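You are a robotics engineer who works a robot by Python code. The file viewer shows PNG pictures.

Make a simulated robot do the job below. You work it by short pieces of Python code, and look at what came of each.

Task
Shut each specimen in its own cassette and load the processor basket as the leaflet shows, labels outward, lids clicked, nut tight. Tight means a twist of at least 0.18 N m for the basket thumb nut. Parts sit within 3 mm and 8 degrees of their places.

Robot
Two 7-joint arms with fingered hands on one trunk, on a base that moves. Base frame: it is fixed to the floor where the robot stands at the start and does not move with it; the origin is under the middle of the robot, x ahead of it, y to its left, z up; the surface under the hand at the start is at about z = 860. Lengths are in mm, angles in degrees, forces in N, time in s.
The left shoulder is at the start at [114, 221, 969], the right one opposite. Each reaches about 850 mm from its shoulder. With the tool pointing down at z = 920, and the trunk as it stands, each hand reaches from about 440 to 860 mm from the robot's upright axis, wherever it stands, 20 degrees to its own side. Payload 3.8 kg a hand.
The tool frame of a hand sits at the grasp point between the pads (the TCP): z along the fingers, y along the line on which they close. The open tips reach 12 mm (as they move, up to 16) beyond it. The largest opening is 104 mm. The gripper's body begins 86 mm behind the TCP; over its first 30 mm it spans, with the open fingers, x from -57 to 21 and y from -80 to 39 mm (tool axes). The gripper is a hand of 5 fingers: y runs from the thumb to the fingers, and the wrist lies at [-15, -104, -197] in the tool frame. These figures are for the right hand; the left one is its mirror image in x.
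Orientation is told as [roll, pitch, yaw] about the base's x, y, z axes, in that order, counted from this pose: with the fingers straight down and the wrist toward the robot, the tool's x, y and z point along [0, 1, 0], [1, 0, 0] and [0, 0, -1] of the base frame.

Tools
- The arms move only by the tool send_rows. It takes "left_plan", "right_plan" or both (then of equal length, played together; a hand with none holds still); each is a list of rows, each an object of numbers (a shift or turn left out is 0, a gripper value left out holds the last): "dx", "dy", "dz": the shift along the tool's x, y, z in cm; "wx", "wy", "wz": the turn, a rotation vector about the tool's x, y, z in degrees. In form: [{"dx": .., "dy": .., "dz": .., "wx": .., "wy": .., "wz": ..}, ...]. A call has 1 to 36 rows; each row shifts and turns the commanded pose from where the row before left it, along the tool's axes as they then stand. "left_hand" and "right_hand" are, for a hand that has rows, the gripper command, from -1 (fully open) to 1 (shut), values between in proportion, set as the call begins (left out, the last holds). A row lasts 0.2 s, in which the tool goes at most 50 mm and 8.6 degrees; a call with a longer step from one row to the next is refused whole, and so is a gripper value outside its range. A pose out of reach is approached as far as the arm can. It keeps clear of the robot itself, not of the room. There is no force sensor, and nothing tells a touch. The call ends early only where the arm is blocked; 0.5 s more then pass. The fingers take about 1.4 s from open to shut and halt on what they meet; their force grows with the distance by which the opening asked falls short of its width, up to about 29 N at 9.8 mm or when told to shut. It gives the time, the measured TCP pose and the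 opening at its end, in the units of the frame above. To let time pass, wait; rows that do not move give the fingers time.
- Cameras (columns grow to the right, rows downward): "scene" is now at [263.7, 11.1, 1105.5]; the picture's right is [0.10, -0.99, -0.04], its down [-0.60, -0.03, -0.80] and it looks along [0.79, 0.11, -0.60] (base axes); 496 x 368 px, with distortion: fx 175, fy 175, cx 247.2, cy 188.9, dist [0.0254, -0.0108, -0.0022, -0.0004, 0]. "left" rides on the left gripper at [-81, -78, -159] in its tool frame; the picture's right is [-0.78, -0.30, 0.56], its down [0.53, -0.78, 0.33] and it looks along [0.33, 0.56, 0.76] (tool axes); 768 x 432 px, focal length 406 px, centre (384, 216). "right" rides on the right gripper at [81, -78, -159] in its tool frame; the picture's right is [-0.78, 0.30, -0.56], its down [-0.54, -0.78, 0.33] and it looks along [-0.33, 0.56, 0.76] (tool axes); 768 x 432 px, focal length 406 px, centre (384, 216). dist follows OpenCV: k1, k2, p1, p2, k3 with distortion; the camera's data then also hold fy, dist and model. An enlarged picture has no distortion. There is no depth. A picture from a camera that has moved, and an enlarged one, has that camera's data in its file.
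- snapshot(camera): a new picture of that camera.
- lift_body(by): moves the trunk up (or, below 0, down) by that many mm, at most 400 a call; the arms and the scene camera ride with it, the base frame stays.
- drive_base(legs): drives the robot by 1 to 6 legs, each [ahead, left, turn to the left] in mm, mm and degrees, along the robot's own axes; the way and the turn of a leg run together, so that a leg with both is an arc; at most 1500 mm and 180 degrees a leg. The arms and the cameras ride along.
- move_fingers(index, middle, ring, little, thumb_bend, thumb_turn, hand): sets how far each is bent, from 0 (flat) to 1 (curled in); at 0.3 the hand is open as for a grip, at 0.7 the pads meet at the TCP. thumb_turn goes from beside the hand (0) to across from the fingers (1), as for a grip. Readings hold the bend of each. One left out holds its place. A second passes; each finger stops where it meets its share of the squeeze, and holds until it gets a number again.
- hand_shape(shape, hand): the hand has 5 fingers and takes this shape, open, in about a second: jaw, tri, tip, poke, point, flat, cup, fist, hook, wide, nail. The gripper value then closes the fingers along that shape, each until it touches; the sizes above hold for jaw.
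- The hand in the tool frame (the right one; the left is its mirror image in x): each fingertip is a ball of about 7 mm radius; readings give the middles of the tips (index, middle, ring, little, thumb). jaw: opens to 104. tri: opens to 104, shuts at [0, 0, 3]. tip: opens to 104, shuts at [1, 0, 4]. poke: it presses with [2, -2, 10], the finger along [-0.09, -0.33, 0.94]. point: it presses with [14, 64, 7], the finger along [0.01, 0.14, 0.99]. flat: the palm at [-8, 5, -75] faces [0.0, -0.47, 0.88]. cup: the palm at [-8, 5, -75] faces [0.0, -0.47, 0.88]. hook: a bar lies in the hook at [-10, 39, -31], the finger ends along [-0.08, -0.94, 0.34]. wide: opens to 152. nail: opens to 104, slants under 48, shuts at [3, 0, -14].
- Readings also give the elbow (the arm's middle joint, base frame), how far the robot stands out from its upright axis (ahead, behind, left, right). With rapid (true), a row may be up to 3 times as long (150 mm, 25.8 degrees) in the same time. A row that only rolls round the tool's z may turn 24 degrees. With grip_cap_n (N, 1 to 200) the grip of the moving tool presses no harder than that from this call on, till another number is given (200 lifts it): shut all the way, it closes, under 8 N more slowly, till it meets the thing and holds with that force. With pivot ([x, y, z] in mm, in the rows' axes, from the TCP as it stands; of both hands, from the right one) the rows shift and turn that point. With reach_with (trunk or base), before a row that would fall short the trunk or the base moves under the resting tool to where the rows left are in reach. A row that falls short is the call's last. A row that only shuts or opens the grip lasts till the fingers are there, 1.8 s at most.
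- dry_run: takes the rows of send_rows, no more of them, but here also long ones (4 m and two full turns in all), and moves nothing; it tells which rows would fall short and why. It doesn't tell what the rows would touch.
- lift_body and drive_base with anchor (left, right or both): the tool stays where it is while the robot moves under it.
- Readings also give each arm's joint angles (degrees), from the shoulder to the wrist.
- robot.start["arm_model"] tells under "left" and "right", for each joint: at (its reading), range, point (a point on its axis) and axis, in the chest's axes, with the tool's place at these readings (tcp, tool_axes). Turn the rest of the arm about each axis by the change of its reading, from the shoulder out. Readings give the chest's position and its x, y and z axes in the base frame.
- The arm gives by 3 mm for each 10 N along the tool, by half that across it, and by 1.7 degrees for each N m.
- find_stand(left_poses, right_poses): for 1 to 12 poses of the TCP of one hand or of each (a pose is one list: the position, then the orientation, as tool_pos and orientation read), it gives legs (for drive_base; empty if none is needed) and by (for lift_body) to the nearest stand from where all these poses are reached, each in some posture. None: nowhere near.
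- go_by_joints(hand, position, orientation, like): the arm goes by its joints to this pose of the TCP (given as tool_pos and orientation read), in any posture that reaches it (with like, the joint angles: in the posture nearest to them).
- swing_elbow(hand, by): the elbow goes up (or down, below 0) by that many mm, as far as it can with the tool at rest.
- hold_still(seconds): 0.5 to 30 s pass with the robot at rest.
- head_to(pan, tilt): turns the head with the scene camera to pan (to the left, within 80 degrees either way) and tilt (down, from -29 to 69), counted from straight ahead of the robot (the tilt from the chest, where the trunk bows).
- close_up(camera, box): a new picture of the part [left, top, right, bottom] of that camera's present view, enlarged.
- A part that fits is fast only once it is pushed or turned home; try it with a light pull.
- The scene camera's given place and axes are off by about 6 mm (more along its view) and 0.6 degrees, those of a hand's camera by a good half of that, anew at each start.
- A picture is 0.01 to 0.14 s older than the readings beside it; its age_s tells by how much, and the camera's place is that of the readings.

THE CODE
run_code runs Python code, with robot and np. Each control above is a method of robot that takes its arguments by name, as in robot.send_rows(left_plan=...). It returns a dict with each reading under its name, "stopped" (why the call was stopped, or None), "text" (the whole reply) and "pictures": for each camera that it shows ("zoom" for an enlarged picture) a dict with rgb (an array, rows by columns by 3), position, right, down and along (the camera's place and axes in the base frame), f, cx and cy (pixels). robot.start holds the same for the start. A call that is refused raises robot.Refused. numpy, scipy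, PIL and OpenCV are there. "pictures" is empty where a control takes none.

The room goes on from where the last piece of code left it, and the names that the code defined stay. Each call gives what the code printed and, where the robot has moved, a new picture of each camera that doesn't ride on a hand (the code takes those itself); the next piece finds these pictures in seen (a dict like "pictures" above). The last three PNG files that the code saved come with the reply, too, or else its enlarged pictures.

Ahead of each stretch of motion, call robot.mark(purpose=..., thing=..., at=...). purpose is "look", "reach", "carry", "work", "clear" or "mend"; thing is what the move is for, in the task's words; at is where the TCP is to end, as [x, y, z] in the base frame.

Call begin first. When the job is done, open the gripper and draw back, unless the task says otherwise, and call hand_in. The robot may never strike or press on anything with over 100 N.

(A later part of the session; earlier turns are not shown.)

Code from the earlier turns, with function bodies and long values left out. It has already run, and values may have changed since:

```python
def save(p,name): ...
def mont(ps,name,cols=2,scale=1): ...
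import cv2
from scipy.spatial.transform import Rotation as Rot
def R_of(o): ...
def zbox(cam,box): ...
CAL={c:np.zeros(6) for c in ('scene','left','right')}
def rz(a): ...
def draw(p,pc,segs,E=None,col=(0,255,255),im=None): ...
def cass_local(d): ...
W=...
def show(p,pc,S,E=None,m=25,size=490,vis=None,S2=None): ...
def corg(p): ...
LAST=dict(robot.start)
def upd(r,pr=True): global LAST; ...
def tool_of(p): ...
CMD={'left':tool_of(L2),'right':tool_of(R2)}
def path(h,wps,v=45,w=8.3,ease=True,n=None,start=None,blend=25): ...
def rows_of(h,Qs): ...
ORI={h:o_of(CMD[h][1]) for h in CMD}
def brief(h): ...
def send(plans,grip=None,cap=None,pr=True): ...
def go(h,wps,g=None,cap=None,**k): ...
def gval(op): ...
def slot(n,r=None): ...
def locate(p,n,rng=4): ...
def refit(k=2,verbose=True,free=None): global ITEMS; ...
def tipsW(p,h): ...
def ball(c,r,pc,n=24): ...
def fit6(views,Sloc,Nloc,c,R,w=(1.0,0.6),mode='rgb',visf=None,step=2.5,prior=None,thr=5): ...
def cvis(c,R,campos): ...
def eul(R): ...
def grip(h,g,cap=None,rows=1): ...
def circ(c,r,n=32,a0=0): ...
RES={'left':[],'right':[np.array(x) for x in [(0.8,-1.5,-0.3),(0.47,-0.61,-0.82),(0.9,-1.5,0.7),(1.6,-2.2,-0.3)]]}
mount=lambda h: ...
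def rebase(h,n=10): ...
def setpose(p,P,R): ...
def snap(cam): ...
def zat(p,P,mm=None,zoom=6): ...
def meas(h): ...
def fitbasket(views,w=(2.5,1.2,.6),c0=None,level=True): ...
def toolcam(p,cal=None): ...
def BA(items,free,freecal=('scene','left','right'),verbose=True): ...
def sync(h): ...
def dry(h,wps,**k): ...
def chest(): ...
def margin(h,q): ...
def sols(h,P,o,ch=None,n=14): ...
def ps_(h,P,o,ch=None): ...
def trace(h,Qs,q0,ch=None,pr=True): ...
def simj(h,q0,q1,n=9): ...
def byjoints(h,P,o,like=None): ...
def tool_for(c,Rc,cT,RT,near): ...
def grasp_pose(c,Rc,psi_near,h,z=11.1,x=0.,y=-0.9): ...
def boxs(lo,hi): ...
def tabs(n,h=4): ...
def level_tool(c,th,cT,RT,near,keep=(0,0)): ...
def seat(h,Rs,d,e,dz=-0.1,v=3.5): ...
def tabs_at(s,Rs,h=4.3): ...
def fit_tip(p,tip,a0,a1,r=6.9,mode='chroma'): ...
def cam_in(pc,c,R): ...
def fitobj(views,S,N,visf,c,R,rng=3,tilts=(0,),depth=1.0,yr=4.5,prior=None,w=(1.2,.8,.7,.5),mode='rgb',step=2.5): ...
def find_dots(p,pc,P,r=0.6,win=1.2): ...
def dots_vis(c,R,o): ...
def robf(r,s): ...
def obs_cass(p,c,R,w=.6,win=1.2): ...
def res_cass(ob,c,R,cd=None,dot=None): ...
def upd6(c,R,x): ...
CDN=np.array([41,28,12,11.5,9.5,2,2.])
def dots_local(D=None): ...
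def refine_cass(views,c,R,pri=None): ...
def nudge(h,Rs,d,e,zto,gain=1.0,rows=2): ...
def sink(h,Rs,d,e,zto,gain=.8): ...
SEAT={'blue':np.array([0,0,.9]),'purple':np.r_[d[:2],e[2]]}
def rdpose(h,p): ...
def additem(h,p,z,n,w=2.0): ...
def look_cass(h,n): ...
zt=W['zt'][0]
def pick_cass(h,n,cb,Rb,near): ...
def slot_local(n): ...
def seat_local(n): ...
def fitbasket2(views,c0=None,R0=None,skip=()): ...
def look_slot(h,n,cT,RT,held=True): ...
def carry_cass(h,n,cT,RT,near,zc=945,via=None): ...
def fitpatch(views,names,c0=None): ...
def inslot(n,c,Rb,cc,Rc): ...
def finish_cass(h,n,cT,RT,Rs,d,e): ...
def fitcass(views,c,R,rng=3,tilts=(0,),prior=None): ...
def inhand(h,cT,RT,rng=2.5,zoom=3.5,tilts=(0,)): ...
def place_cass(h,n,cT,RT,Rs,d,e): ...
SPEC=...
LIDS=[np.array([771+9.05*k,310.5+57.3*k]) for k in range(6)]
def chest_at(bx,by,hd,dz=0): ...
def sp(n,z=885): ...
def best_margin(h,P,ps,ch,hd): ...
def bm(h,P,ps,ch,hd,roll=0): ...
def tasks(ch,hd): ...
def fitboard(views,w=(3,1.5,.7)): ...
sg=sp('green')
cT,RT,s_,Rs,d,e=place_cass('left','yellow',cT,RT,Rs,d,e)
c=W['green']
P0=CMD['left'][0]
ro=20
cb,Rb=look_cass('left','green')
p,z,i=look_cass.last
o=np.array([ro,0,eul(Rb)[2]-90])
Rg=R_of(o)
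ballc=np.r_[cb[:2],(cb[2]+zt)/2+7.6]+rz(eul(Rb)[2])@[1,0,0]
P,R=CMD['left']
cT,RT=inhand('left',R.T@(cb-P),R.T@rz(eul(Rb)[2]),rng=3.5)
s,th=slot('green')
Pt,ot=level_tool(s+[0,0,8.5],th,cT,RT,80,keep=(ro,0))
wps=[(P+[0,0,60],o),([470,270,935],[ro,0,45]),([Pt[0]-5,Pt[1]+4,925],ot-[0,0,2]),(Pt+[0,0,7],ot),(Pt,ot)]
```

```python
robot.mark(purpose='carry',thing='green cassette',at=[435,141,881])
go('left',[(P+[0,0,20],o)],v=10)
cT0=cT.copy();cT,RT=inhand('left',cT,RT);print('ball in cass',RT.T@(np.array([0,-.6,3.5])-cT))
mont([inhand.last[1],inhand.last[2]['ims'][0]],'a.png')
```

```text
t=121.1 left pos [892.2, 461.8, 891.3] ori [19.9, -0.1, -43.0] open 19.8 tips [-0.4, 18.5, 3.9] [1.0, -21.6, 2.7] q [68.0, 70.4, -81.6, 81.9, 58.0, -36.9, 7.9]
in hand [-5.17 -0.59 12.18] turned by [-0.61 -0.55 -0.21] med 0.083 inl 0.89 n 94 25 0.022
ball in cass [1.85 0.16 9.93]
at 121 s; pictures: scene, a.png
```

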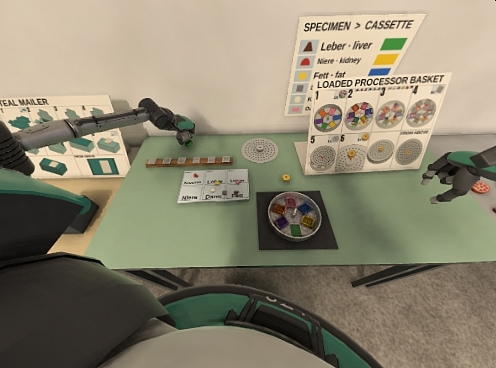

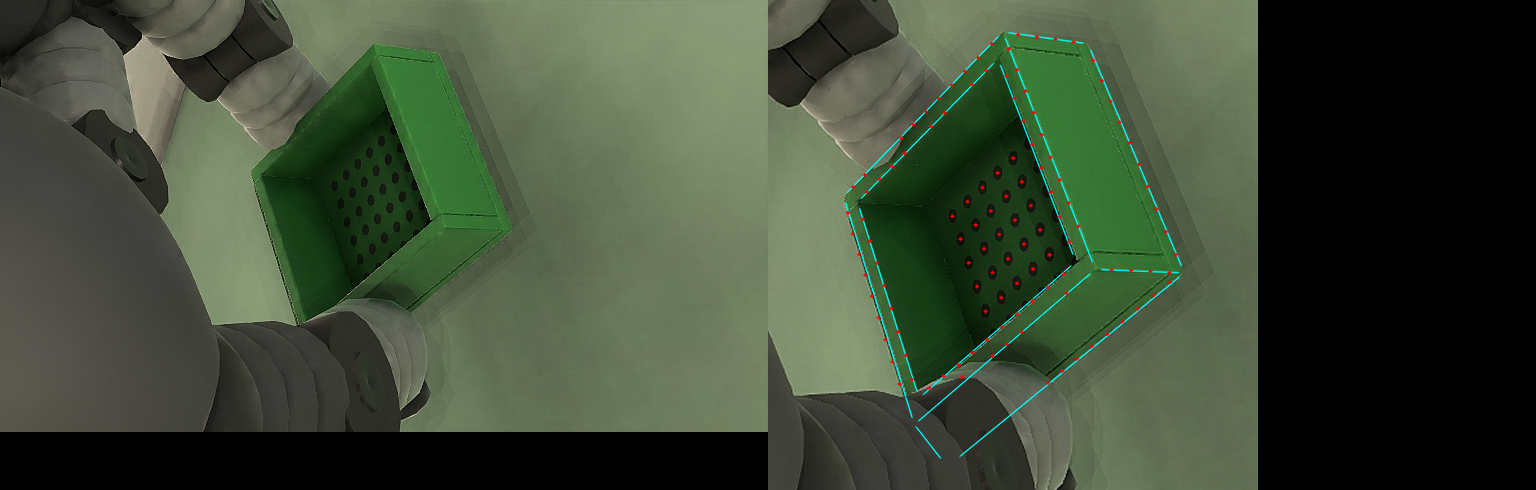

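```python
bx=[330,230,490,320]
A=zbox('left',bx);upd(robot.hold_still(seconds=1.5),False);B=zbox('left',bx)
a=cv2.cvtColor(np.asarray(A['rgb']).astype(np.uint8),cv2.COLOR_RGB2GRAY).astype(np.float32);b=cv2.cvtColor(np.asarray(B['rgb']).astype(np.uint8),cv2.COLOR_RGB2GRAY).astype(np.float32)
print(cv2.phaseCorrelate(a[60:330,330:650],b[60:330,330:650]),A['f']/200,'px per mm');brief('left')
mont([A,B],'a.png')
```

```text
((0.009082799247835283, -0.038656732216963974), 0.9504140519875067) 9.7545 px per mm
t=122.6 left pos [892.1, 462.0, 891.6] ori [19.9, -0.1, -43.0] open 19.8 tips [-0.4, 18.5, 3.9] [1.0, -21.6, 2.7] q [68.0, 70.4, -81.6, 82.0, 58.0, -36.9, 7.9]
at 123 s; pictures: scene, a.png
```

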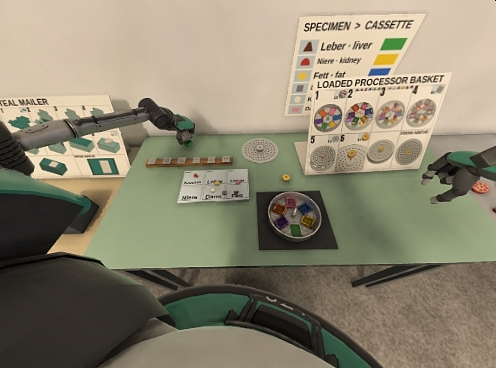

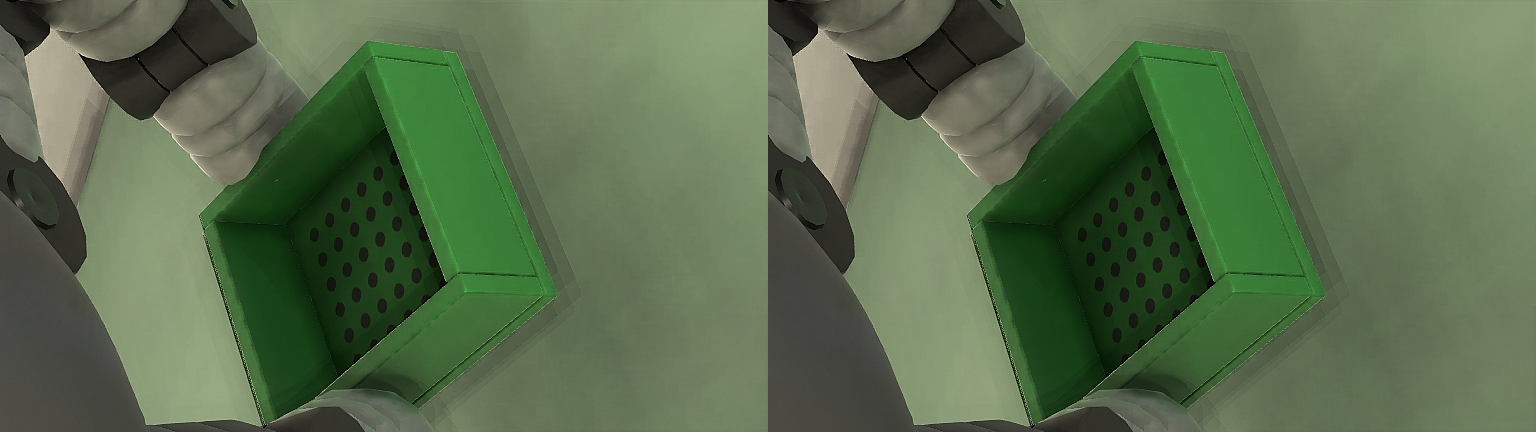

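```python
cT=(cT+cT0)/2
s,th=slot('green');Pt,ot=level_tool(s+[0,0,8.5],th,cT,RT,80,keep=(ro,0));P=CMD['left'][0]
wps=[(P+[-10,-5,42],o),([470,270,935],[ro,0,45]),([Pt[0]-5,Pt[1]+4,925],ot-[0,0,2]),(Pt+[0,0,18],ot)]
go('left',wps,blend=22,v=38,w=7)
cT,RT,s_,Rs,d,e=look_slot('left','green',cT,RT)
mont(look_slot.ims+[inhand.last[0]],'a.png')
```

```text
t=127.3 left pos [433.9, 142.4, 908.6] ori [20.1, -0.2, 80.3] open 20.8 tips [-0.4, 18.5, 3.9] [1.0, -21.6, 2.7] q [103.9, -8.2, -126.2, 75.0, 131.0, -95.4, 172.3]
in hand [-6.23 -1.5  12.75] turned by [0.62 1.15 1.37] med 0.104 inl 0.93 n 97 25 0.017
basket seen off by [ 1.23 -0.79  0.29] [-0.25 -0.08 -9.18] n 556 221 inl 0.77 sd [0.03 0.04 0.07]
cassette in slot frame [ 0.83  0.14 24.83] [ 1.66 -1.03 -1.25] res [array([-0.2 ,  2.25, -0.41]), array([-1.36,  1.25,  0.32])]
at 127 s; pictures: scene, a.png
```

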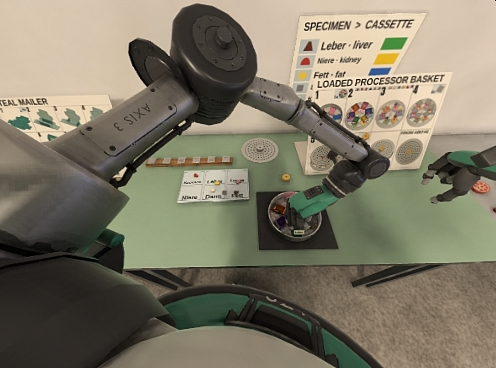

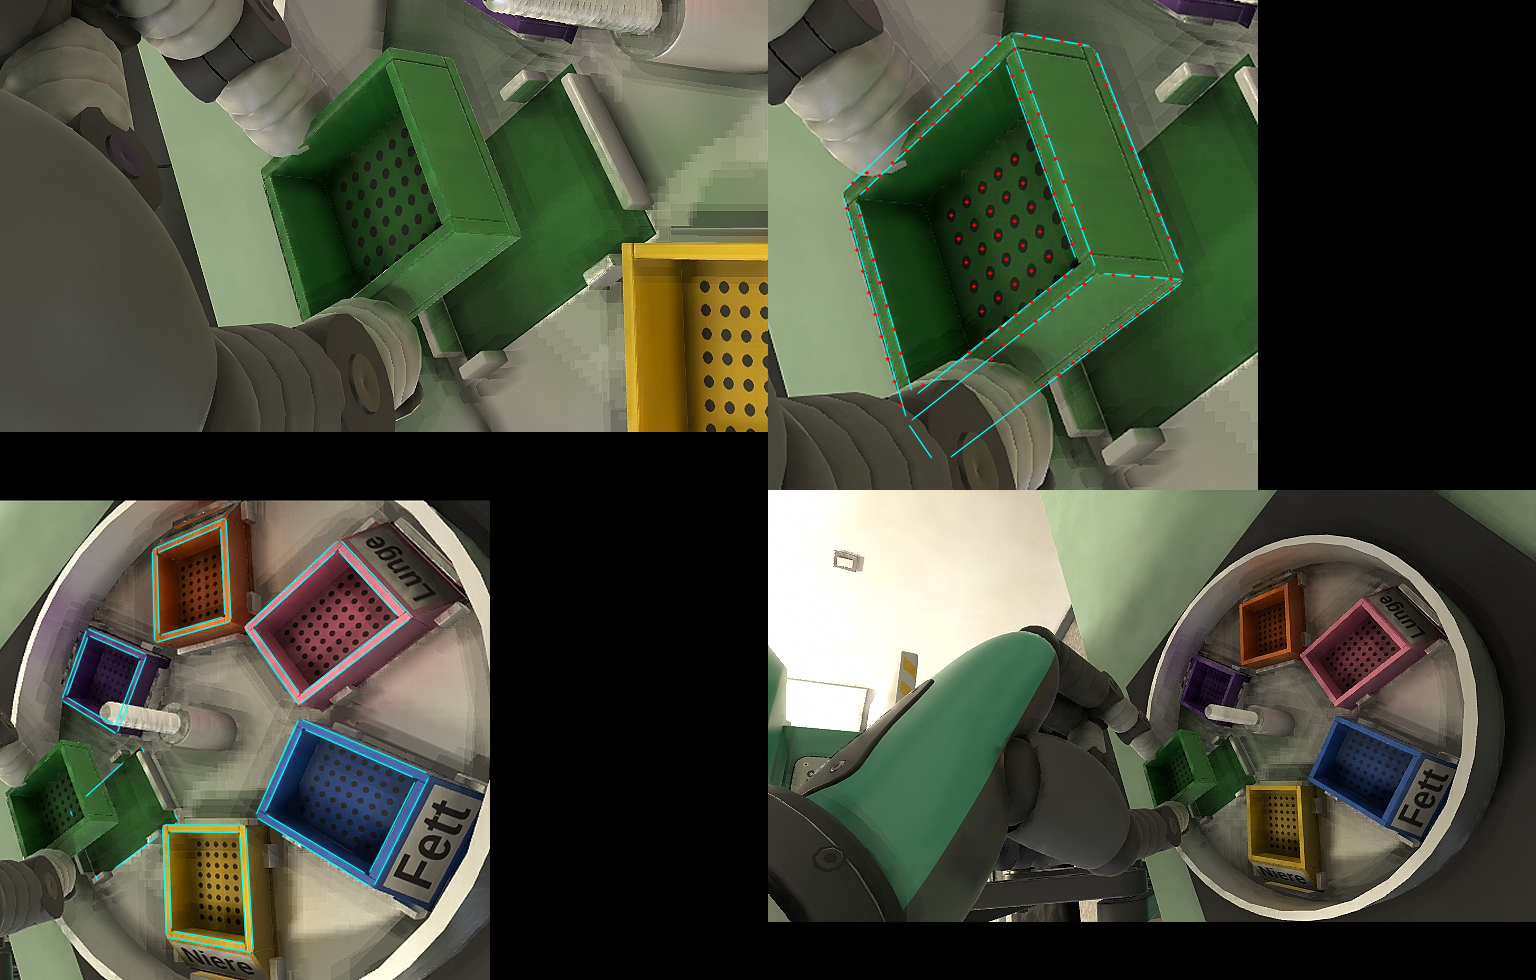

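```python
P,R=CMD['left'];o=ORI['left'].copy();o[2]-=e[2];lat=-(Rs@[d[0],d[1],0]);lat[2]=6.4-d[2]
go('left',[(P+lat,o)],v=7)
cT,RT,s_,Rs,d,e=look_slot('left','green',cT,RT)
mont(look_slot.ims[:2],'a.png')
```

```text
t=128.5 left pos [435.2, 141.5, 890.4] ori [20.1, -0.2, 81.7] open 21.2 tips [-1.2, 16.9, 4.4] [1.0, -21.6, 2.7] q [101.5, -8.5, -127.2, 73.1, 130.2, -94.3, 172.5]
in hand [-6.13 -1.45 13.25] turned by [-0.78 -0.02 -0.18] med 0.072 inl 0.93 n 99 25 0.019
basket seen off by [ 0.19 -0.73 -0.81] [-0.19 -0.06 -9.29] n 574 211 inl 0.73 sd [0.04 0.05 0.07]
cassette in slot frame [-0.78 -0.16  7.05] [ 0.93 -1.    0.03] res [array([0.34, 1.36, 1.23]), array([-0.9 ,  0.35,  0.55])]
at 128 s; pictures: scene, a.png
```

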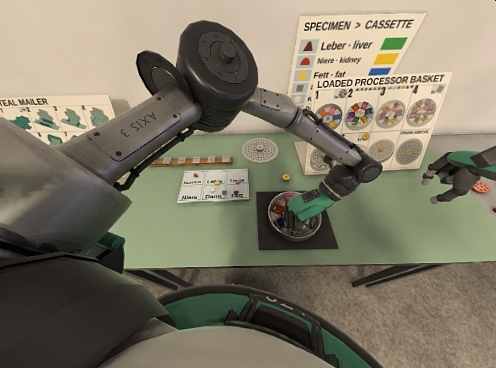

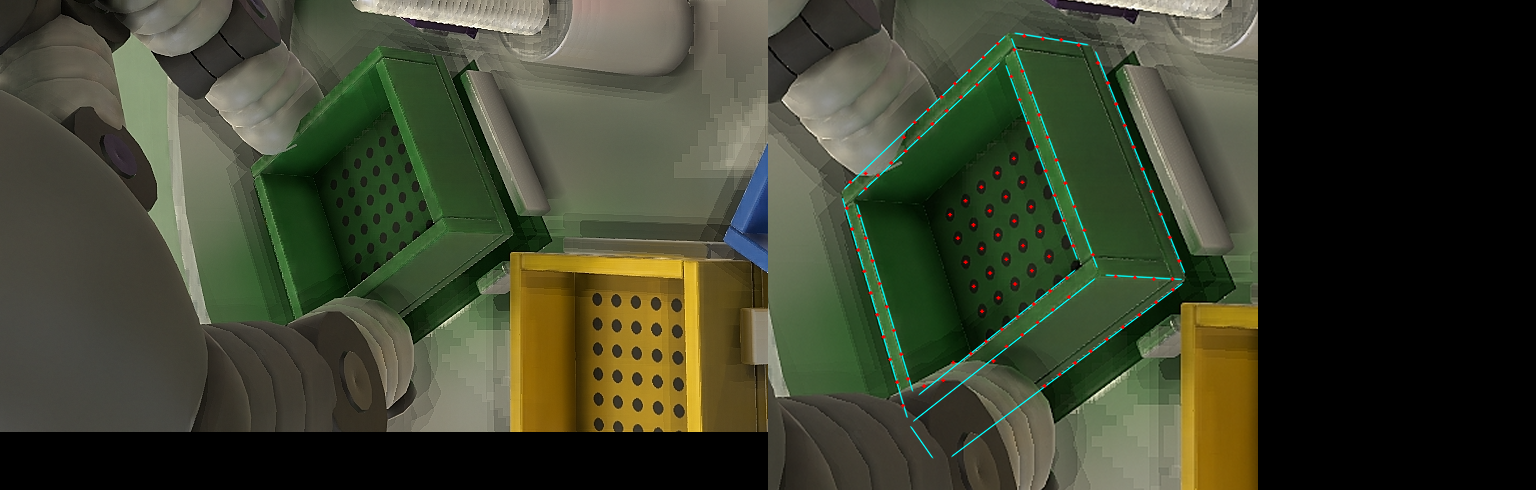

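```python
cT,RT,s_,Rs,d,e=finish_cass('left','green',cT,RT,Rs,d,e)
```

```text
t=129.9 left pos [436.4, 142.4, 884.3] ori [20.1, -0.1, 81.7] open 21.2 tips [-1.2, 16.9, 4.4] [1.6, -20.9, 3.7] q [100.8, -8.6, -127.4, 72.8, 129.8, -93.9, 172.4]
in hand [-5.62 -2.47 10.53] turned by [ 3.92 -4.19  1.64] med 0.084 inl 0.94 n 100 20 0.015
basket seen off by [ 0.09 -1.03 -2.25] [-0.08 -0.07 -9.34] n 572 212 inl 0.75 sd [0.04 0.05 0.06]
cassette in slot frame [-0.66  0.69  4.28] [ 5.2   3.27 -0.07] res [array([0.95, 1.84, 2.98]), array([0.93, 1.28, 1.4 ])]
at 130 s; pictures: scene, a.png
```

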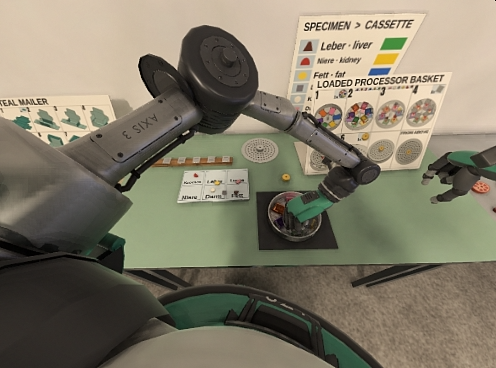

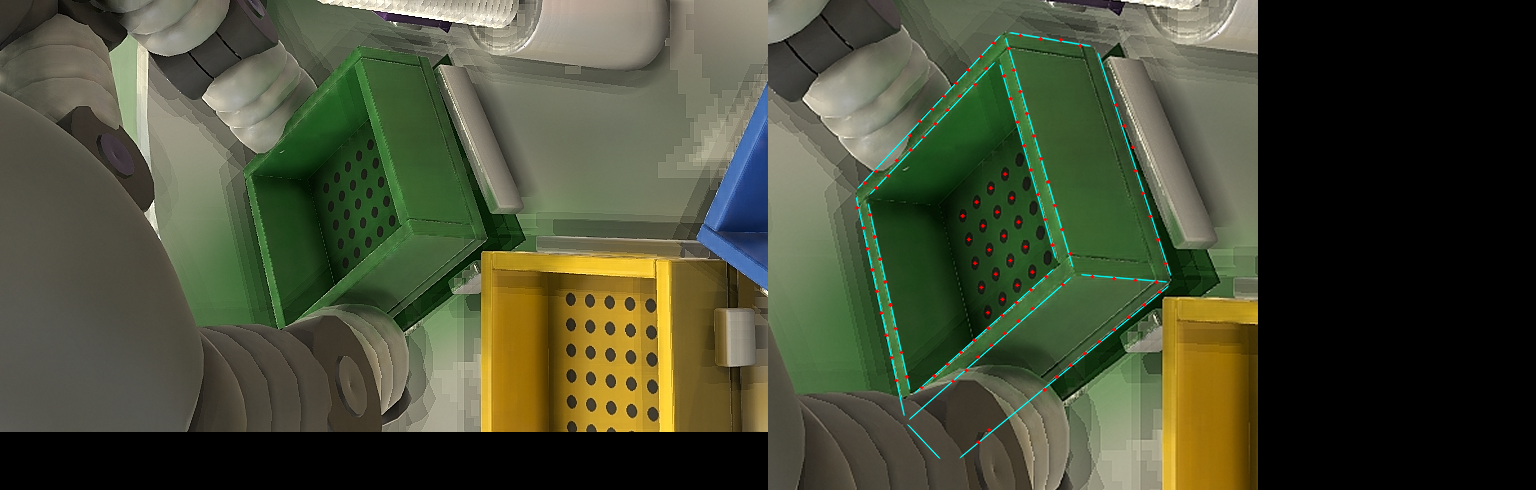

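```python
S17=snap('scene');z17=zat(S17,sp('green',872))
cS,RS,ibS=fitbasket2([z17]);print('scene basket',cS-W['basket'][:3],ibS['inl'])
def relcam(p,c,Rb):
    """the picture with its camera moved so that the basket is seen at its stored place"""
    pc=corg(p);b=W['basket'];D=rz(b[3])@Rb.T
    q=dict(p);q.update(position=b[:3]+D@(pc['position']-c),right=D@pc['right'],down=D@pc['down'],along=D@pc['along'],cam='fixed',grp='fixed');return q
CAL['fixed']=np.zeros(6)
qS=relcam(z17,cS,RS);sl,Rk=slot_local('green');Rb_=Rs@Rk.T;qH=relcam(look_slot.z[0],s_-Rb_@sl,Rb_)
s0,th=slot('green');R0_=rz(th)
c2,R2,i=refine_cass([qH,qS],s0+R0_@d,R0_@Rot.from_euler('xyz',e,degrees=True).as_matrix());print(R0_.T@(c2-s0),eul(R0_.T@R2),i['inl'],i['dmed'])
S=cass_local(CDN)[0]@R2.T+c2
mont([show(q,corg(q),S,size=740,m=20 if q is qS else 60,vis=cvis(c2,R2,corg(q)['position']),S2=tabs_at(s0,R0_,5)) for q in (qH,qS)],'a.png')
```

```text
scene basket [ 0.18 -0.13  0.37] 0.36303630363036304
[-0.82  0.79  4.44] [ 5.21  3.27 -0.06] 0.6580645161290323 0.01893391729872538
at 130 s; pictures: a.png
```

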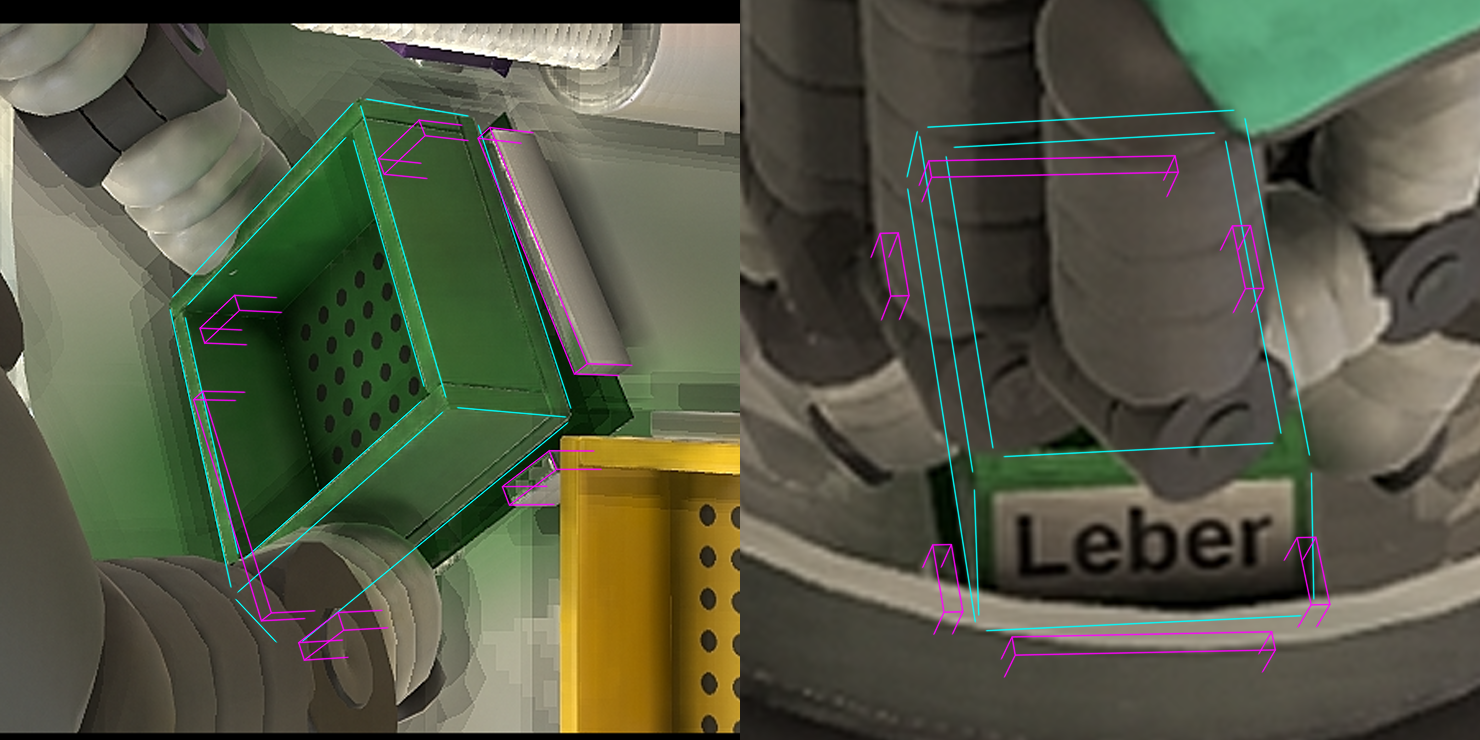

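```python
robot.mark(purpose='mend',thing='green cassette caught on a guide',at=[435,142,882])
P,R=CMD['left'];o=ORI['left'].copy();lat=Rs@[0.9,-0.9,0];lat[2]=0
send({'left':[np.r_[P+[0,0,2.8]+lat*.3,o],np.r_[P+[0,0,3.2]+lat,o]]})
cT,RT,s_,Rs,d,e=look_slot('left','green',cT,RT)
mont(look_slot.ims[:2],'a.png')
```

```text
t=130.7 left pos [435.0, 143.3, 885.4] ori [20.1, -0.1, 81.7] open 17.7 tips [-0.4, 17.8, 5.2] [1.3, -22.1, 4.4] q [101.1, -8.3, -127.3, 73.5, 129.8, -93.9, 172.8]
in hand [-6.52 -2.3  11.84] turned by [ 0.96 -1.17 -0.38] med 0.063 inl 0.96 n 99 16 0.023
basket seen off by [ 0.02 -1.31 -0.43] [-0.14 -0.03 -9.29] n 559 211 inl 0.75 sd [0.04 0.05 0.06]
cassette in slot frame [-0.19 -0.72  4.08] [5.9  4.49 0.61] res [array([1.09, 1.02, 1.16]), array([ 0.28,  1.15, -0.7 ])]
at 131 s; pictures: scene, a.png
```

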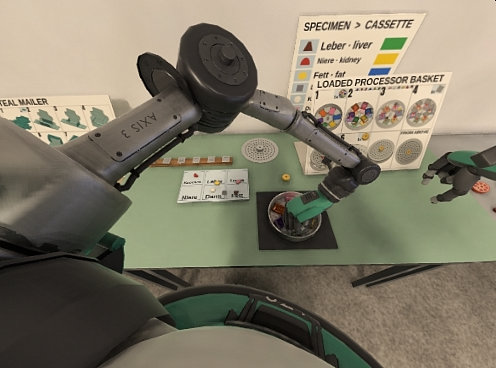

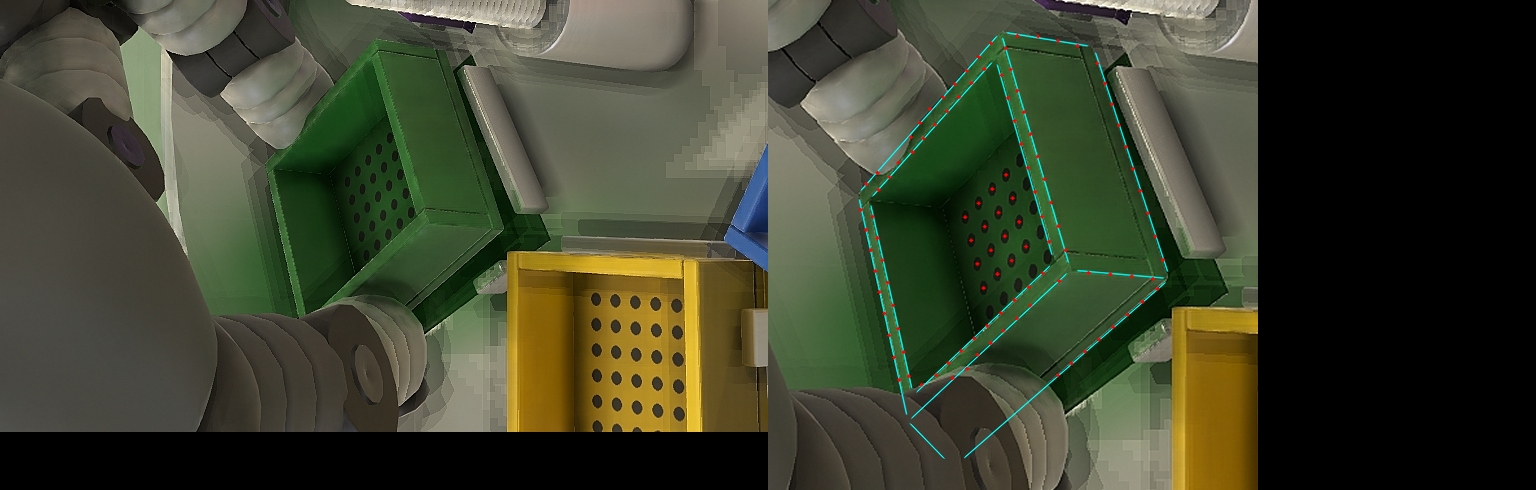

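```python
robot.mark(purpose='carry',thing='green cassette',at=[435,142,882])
P,R=CMD['left'];o=ORI['left'].copy();lat=Rs@[0.2,0.1,0];lat[2]=0
send({'left':[np.r_[P+[0,0,-1.7]+lat,o],np.r_[P+[0,0,-3.5]+lat,o]]})
cT,RT,s_,Rs,d,e=look_slot('left','green',cT,RT)
mont(look_slot.ims[:2],'a.png')
```

```text
t=131.4 left pos [434.3, 143.1, 882.5] ori [20.1, -0.2, 81.7] open 17.1 tips [-0.1, 17.7, 4.6] [1.2, -20.9, 4.1] q [100.4, -8.7, -127.4, 72.6, 129.6, -93.9, 172.5]
in hand [-6.46 -1.57 10.13] turned by [-3.15 -2.41 -1.98] med 0.073 inl 0.9 n 104 20 0.011
basket seen off by [-0.24 -0.34 -0.66] [-0.17 -0.07 -9.35] n 567 202 inl 0.75 sd [0.04 0.05 0.06]
cassette in slot frame [-0.91 -0.4   2.48] [2.2  6.85 1.08] res [array([0.46, 2.03, 0.71]), array([-0.21,  1.01, -0.1 ])]
at 131 s; pictures: scene, a.png
```

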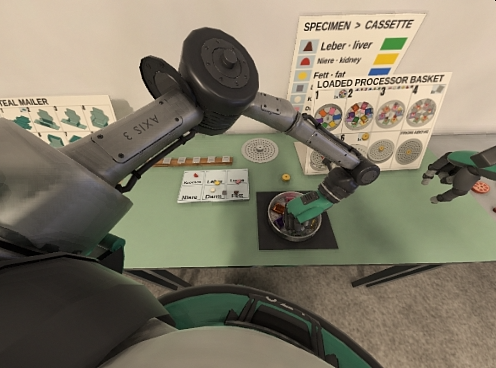

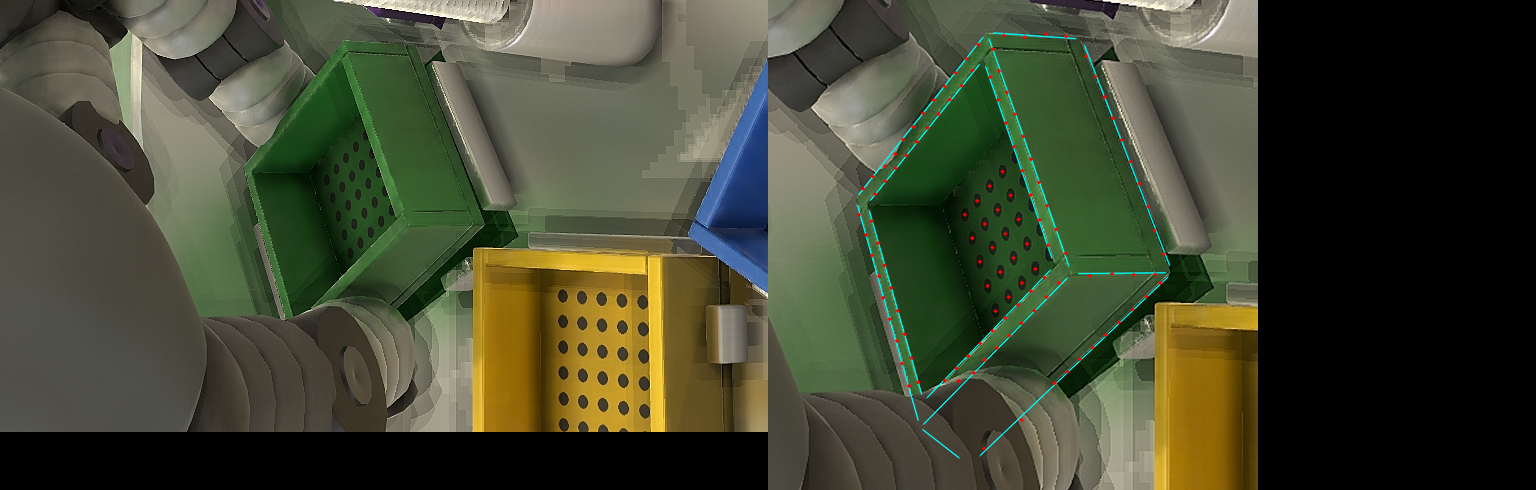

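```python
robot.mark(purpose='mend',thing='green cassette on the inner bar',at=[433,143,881])
P,R=CMD['left'];o=ORI['left'].copy();lat=Rs@[1.7,0.1,0];lat[2]=0
send({'left':[np.r_[P+lat,o],np.r_[P+lat+[0,0,-.3],o],np.r_[P+[0,0,-1.6]+lat,o]]})
cT,RT,s_,Rs,d,e=look_slot('left','green',cT,RT)
mont(look_slot.ims[:2],'a.png')
```

```text
t=132.4 left pos [435.4, 142.6, 882.2] ori [20.1, -0.2, 81.7] open 20.8 tips [-0.3, 17.2, 3.4] [1.2, -20.9, 4.1] q [100.3, -8.8, -127.5, 72.5, 129.6, -93.8, 172.6]
in hand [-6.3  -1.46  9.39] turned by [-1.89 -0.19 -0.64] med 0.083 inl 0.9 n 105 20 0.018
basket seen off by [-1.6  -0.08 -0.98] [-0.17 -0.08 -9.34] n 560 201 inl 0.74 sd [0.04 0.05 0.06]
cassette in slot frame [-0.69 -0.38  1.96] [0.19 7.03 0.78] res [array([1.47, 0.41, 0.58]), array([2.58, 0.34, 1.2 ])]
at 132 s; pictures: scene, a.png
```

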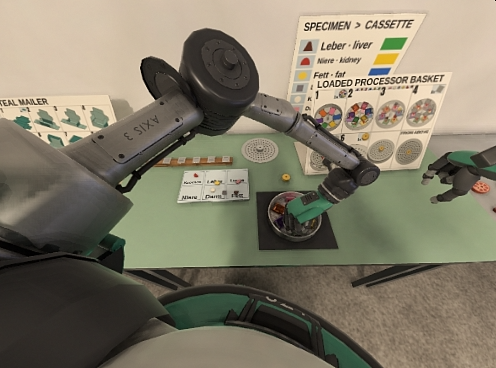

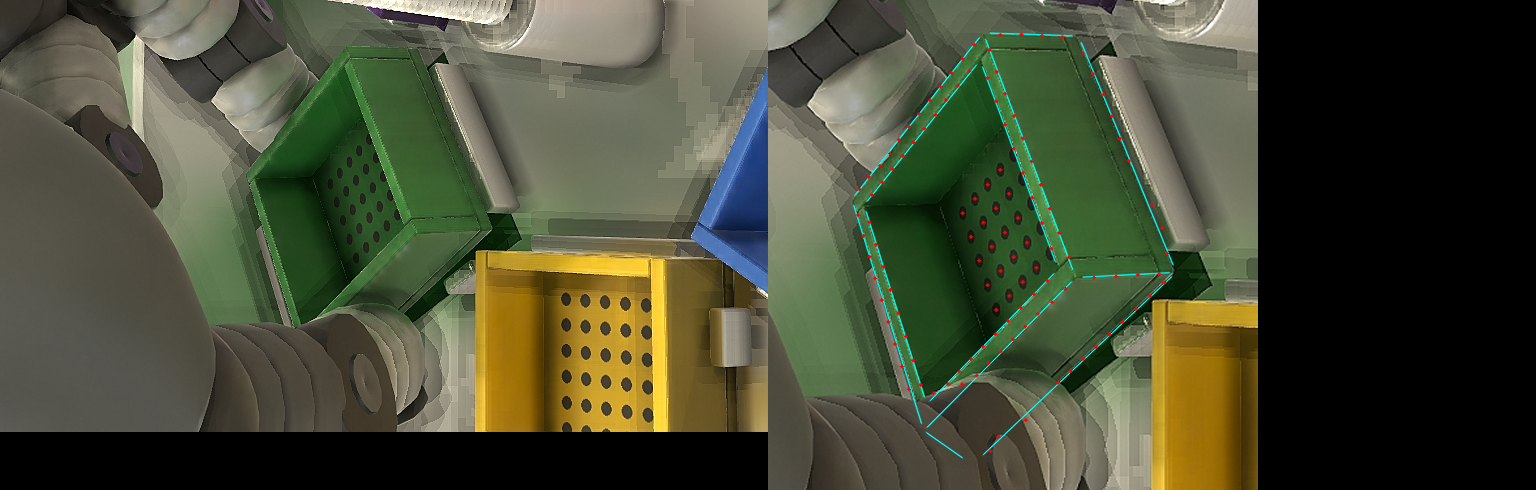

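```python
P,R=CMD['left'];o=ORI['left'].copy();lat=Rs@[1.0,0.0,0];lat[2]=0
send({'left':[np.r_[P+lat+[0,0,1.6],o],np.r_[P+lat+[0,0,1.6],o]]})
cT,RT,s_,Rs,d,e=look_slot('left','green',cT,RT)
mont(look_slot.ims[:2],'a.png')
```

```text
t=133.2 left pos [433.5, 141.9, 881.9] ori [20.1, -0.1, 81.7] open 20.8 tips [0.1, 17.8, 4.3] [-0.6, -21.2, 3.0] q [101.6, -9.3, -128.4, 73.2, 131.1, -93.1, 172.4]
in hand [-6.9  -1.45  9.63] turned by [2.62 2.49 0.48] med 0.089 inl 0.89 n 101 20 0.013
basket seen off by [-0.98  0.26  0.06] [-0.16 -0.02 -9.33] n 558 201 inl 0.76 sd [0.04 0.05 0.06]
cassette in slot frame [0.37 0.02 2.03] [2.83 4.6  1.49] res [array([ 0.23, -0.13, -0.18]), array([ 1.67, -0.53, -0.7 ])]
at 133 s; pictures: scene, a.png
```

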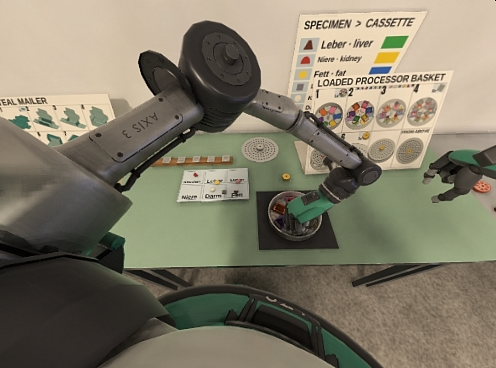

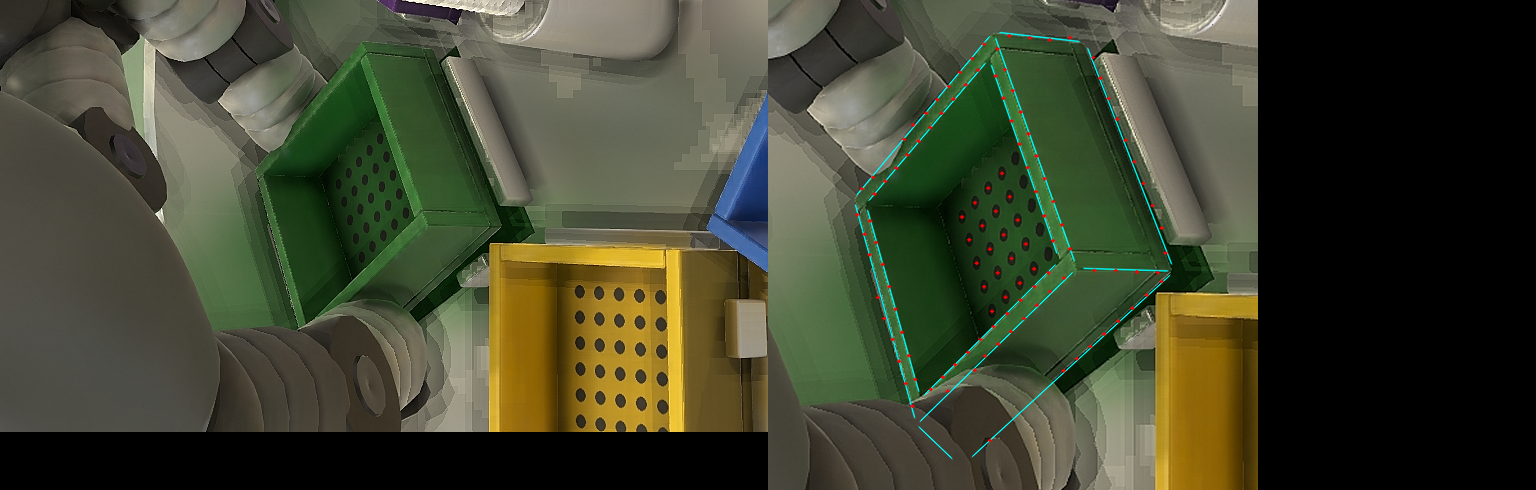

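```python
robot.mark(purpose='clear',thing='green cassette',at=[435,160,940])
grip('left',gval(39),rows=1)
P,R=CMD['left'];cT,RT=R.T@(s_-P),R.T@Rs
cT,RT,s_,Rs,d,e=look_slot('left','green',cT,RT);SEAT['green']=np.r_[d[:2],e[2]]
mont(look_slot.ims[:2],'a.png')
```

```text
t=134.9 left pos [433.2, 141.9, 881.7] ori [20.1, -0.1, 81.7] open 38.3 tips [0.2, 26.5, 4.4] [0.2, -26.6, 2.7] q [101.6, -9.3, -128.4, 73.2, 131.1, -93.1, 172.4]
in hand [-7.65 -1.37 11.57] turned by [ 0.27 -0.05  0.18] med 0.078 inl 0.96 n 103 25 0.016
basket seen off by [-0.69  0.18  0.33] [-0.17 -0.06 -9.3 ] n 562 200 inl 0.74 sd [0.04 0.05 0.06]
cassette in slot frame [ 0.65 -0.12 -0.29] [ 0.31  0.02 -0.1 ] res [array([-0.04, -0.15, -0.42]), array([ 1.37, -0.53, -0.9 ])]
at 135 s; pictures: scene, a.png
```

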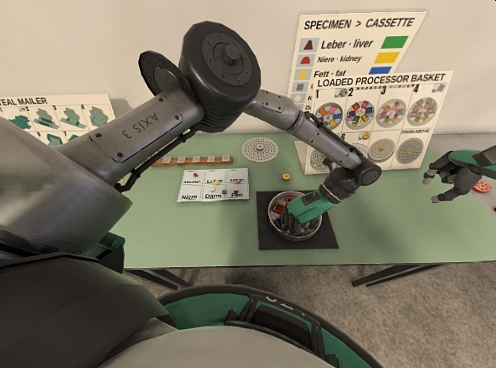

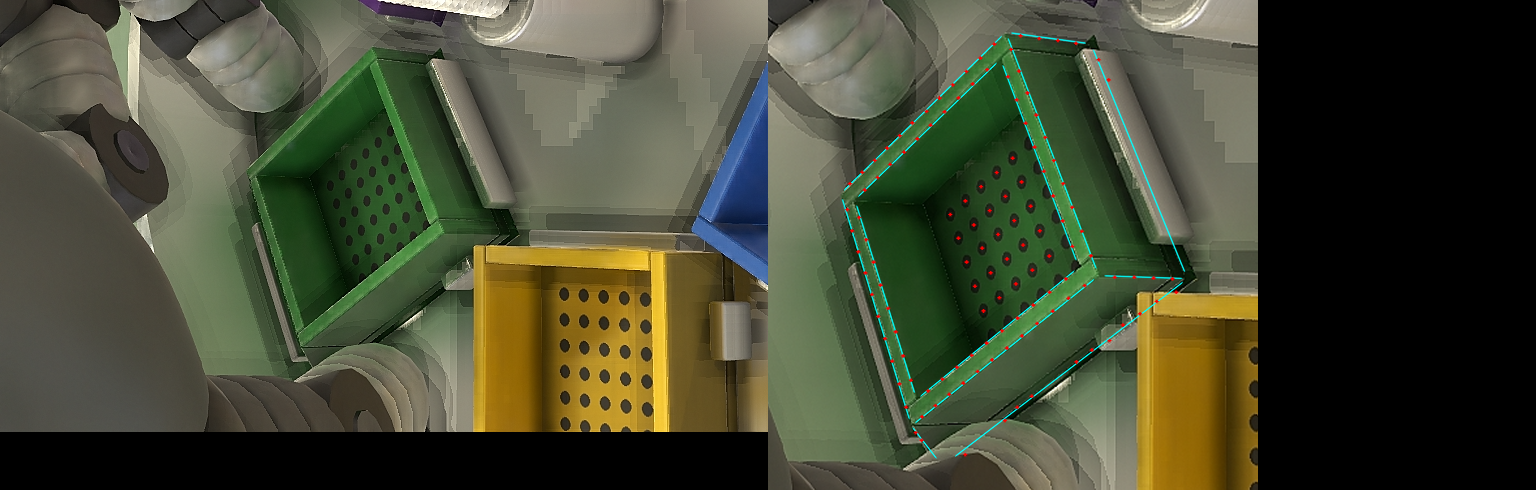

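```python
P0=CMD['left'][0];c,ph,_=SPEC['gut']
wps=[(P0+[-3,3,48],ORI['left']),([520,270,940],[8,0,50]),([c[0],c[1],925],ph-90)]
dry('left',wps+[([c[0],c[1],875],ph-90),([c[0],c[1],925],ph-90),([*sp('purple')[:2],925],20.6),([*sp('purple')[:2],880],20.6)],blend=22)
robot.mark(purpose='reach',thing='gut specimen',at=[649,279,868])
go('left',wps,blend=22)
r=upd(robot.hand_shape(shape='nail',hand='left'),False);brief('left');print(LAST['left_fingertips'],LAST['left_bend'])
S18=snap('scene');save(zat(S18,W['basket'][:3]),'a.png')
```

```text
left 16 rows: every row is in reach
!! off by 4.847679857416329
t=137.4 left pos [652.3, 280.5, 921.5] ori [0.0, 0.0, 32.7] open 38.1 tips [0.2, 26.5, 4.4] [0.2, -26.6, 2.7] q [107.6, 37.6, -124.7, 112.6, 65.1, -89.7, 140.8]
t=138.3 left pos [651.8, 280.5, 921.0] ori [0.0, 0.0, 32.8] open 100.1 tips [-0.7, 55.7, 3.8] [-0.3, -59.5, 1.9] q [107.7, 37.5, -124.8, 112.7, 65.1, -89.7, 141.0]
[[-0.7, 55.7, 3.8], [8.9, -3.4, -46.7], [25.0, -6.8, -55.5], [36.6, -8.0, -61.8], [-0.3, -59.5, 1.9]] [0.32, 0.93, 0.95, 0.96, 0.33, 0.97]
at 138 s; pictures: scene, a.png
```

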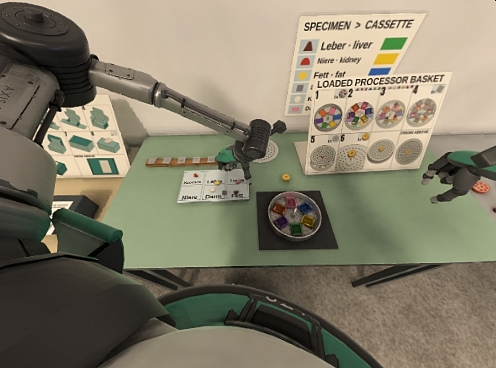

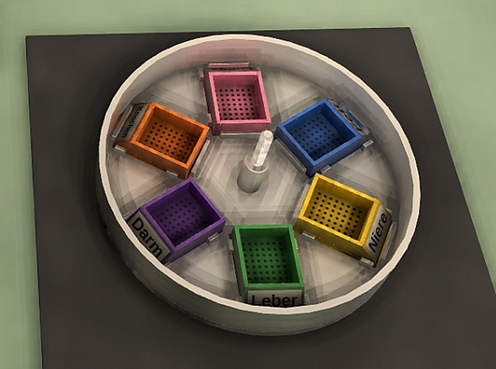

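```python
go('left',[([c[0],c[1],890],ph-90)],v=10,g=gval(21),cap=200)
L19,P,R=meas('left');print(RES['left'][-2:],LAST['left_fingertips'])
z19=zat(L19,P+R@[0,0,0],zoom=3);S19=snap('scene')
mont([L19,z19,zat(S19,P)],'a.png')
```

```text
t=139.7 left pos [651.1, 278.4, 887.0] ori [0.0, 0.0, 32.8] open 32.6 tips [-2.9, 19.4, -14.0] [-2.1, -26.3, -14.2] q [100.6, 37.2, -122.6, 110.0, 60.2, -89.8, 141.8]
[array([ 0.9 , -0.04, -1.17]), array([ 1.8, -0.6, -3. ])] [[-2.9, 19.4, -14.0], [8.9, -3.4, -46.7], [25.0, -6.8, -55.5], [36.6, -8.0, -61.8], [-2.1, -26.3, -14.2]]
at 140 s; pictures: scene, a.png
```

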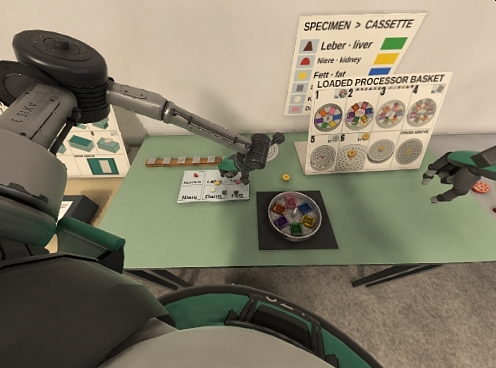

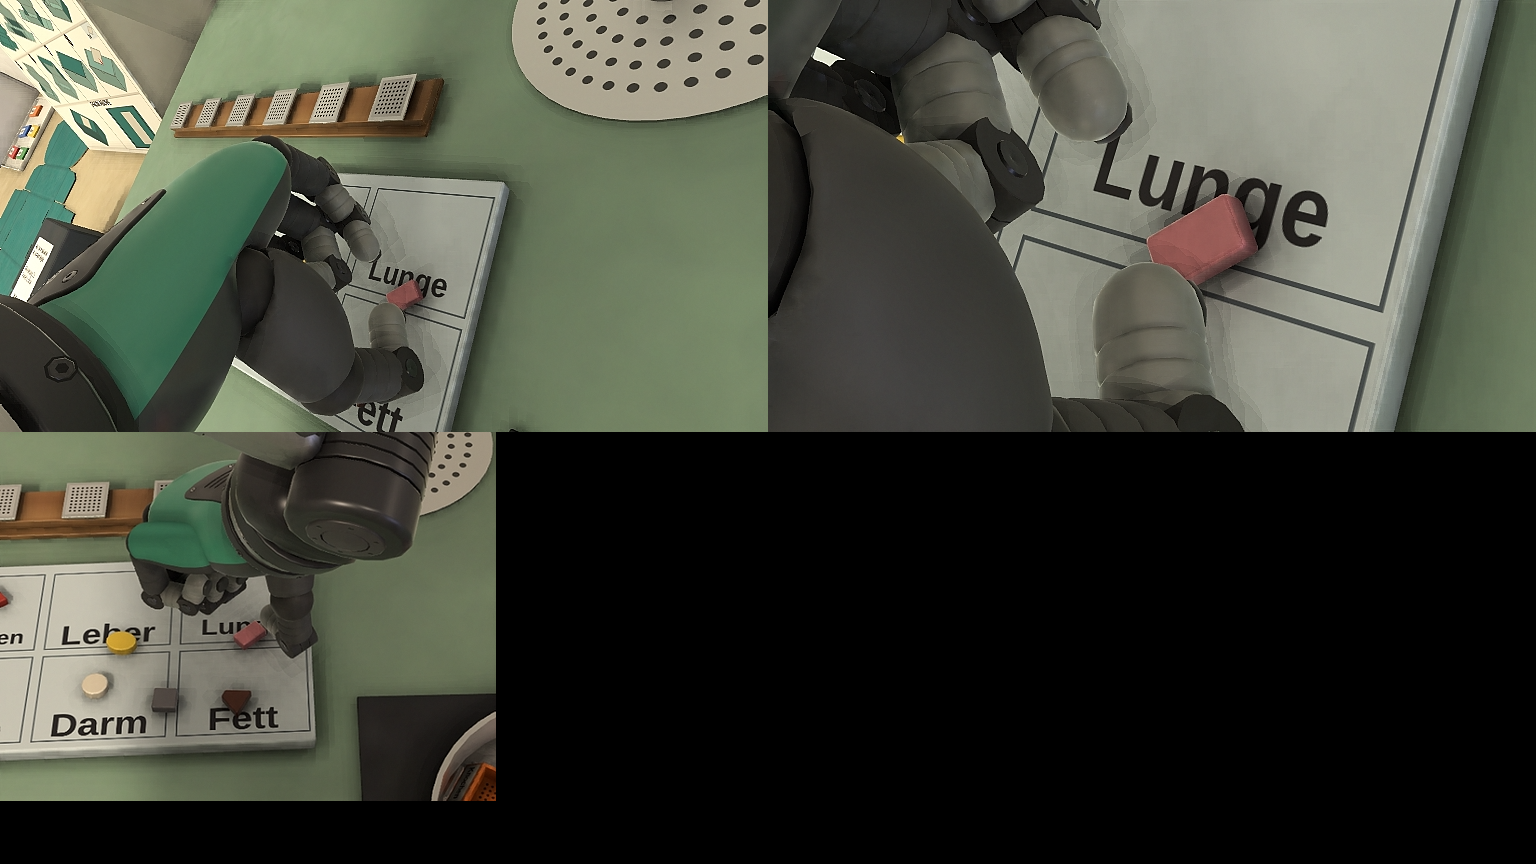

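```python
upd(robot.hold_still(seconds=0.5),False);brief('left')
L19,P,R=meas('left');z19=zat(L19,P+R@[0,0,-8],zoom=4);R19=snap('right')
T=P+np.array(LAST['left_fingertips'])@R.T;pc=corg(z19)
mont([draw(z19,pc,np.concatenate([ball(T[k],7,pc) for k in (0,4)])),R19,zat(snap('scene'),P)],'a.png')
```

```text
t=140.5 left pos [651.1, 278.4, 886.7] ori [0.0, 0.0, 32.8] open 21.0 tips [-3.1, 18.1, -14.3] [-1.8, -18.7, -15.7] q [100.6, 37.2, -122.6, 110.0, 60.2, -89.8, 141.8]
at 140 s; pictures: scene, a.png
```

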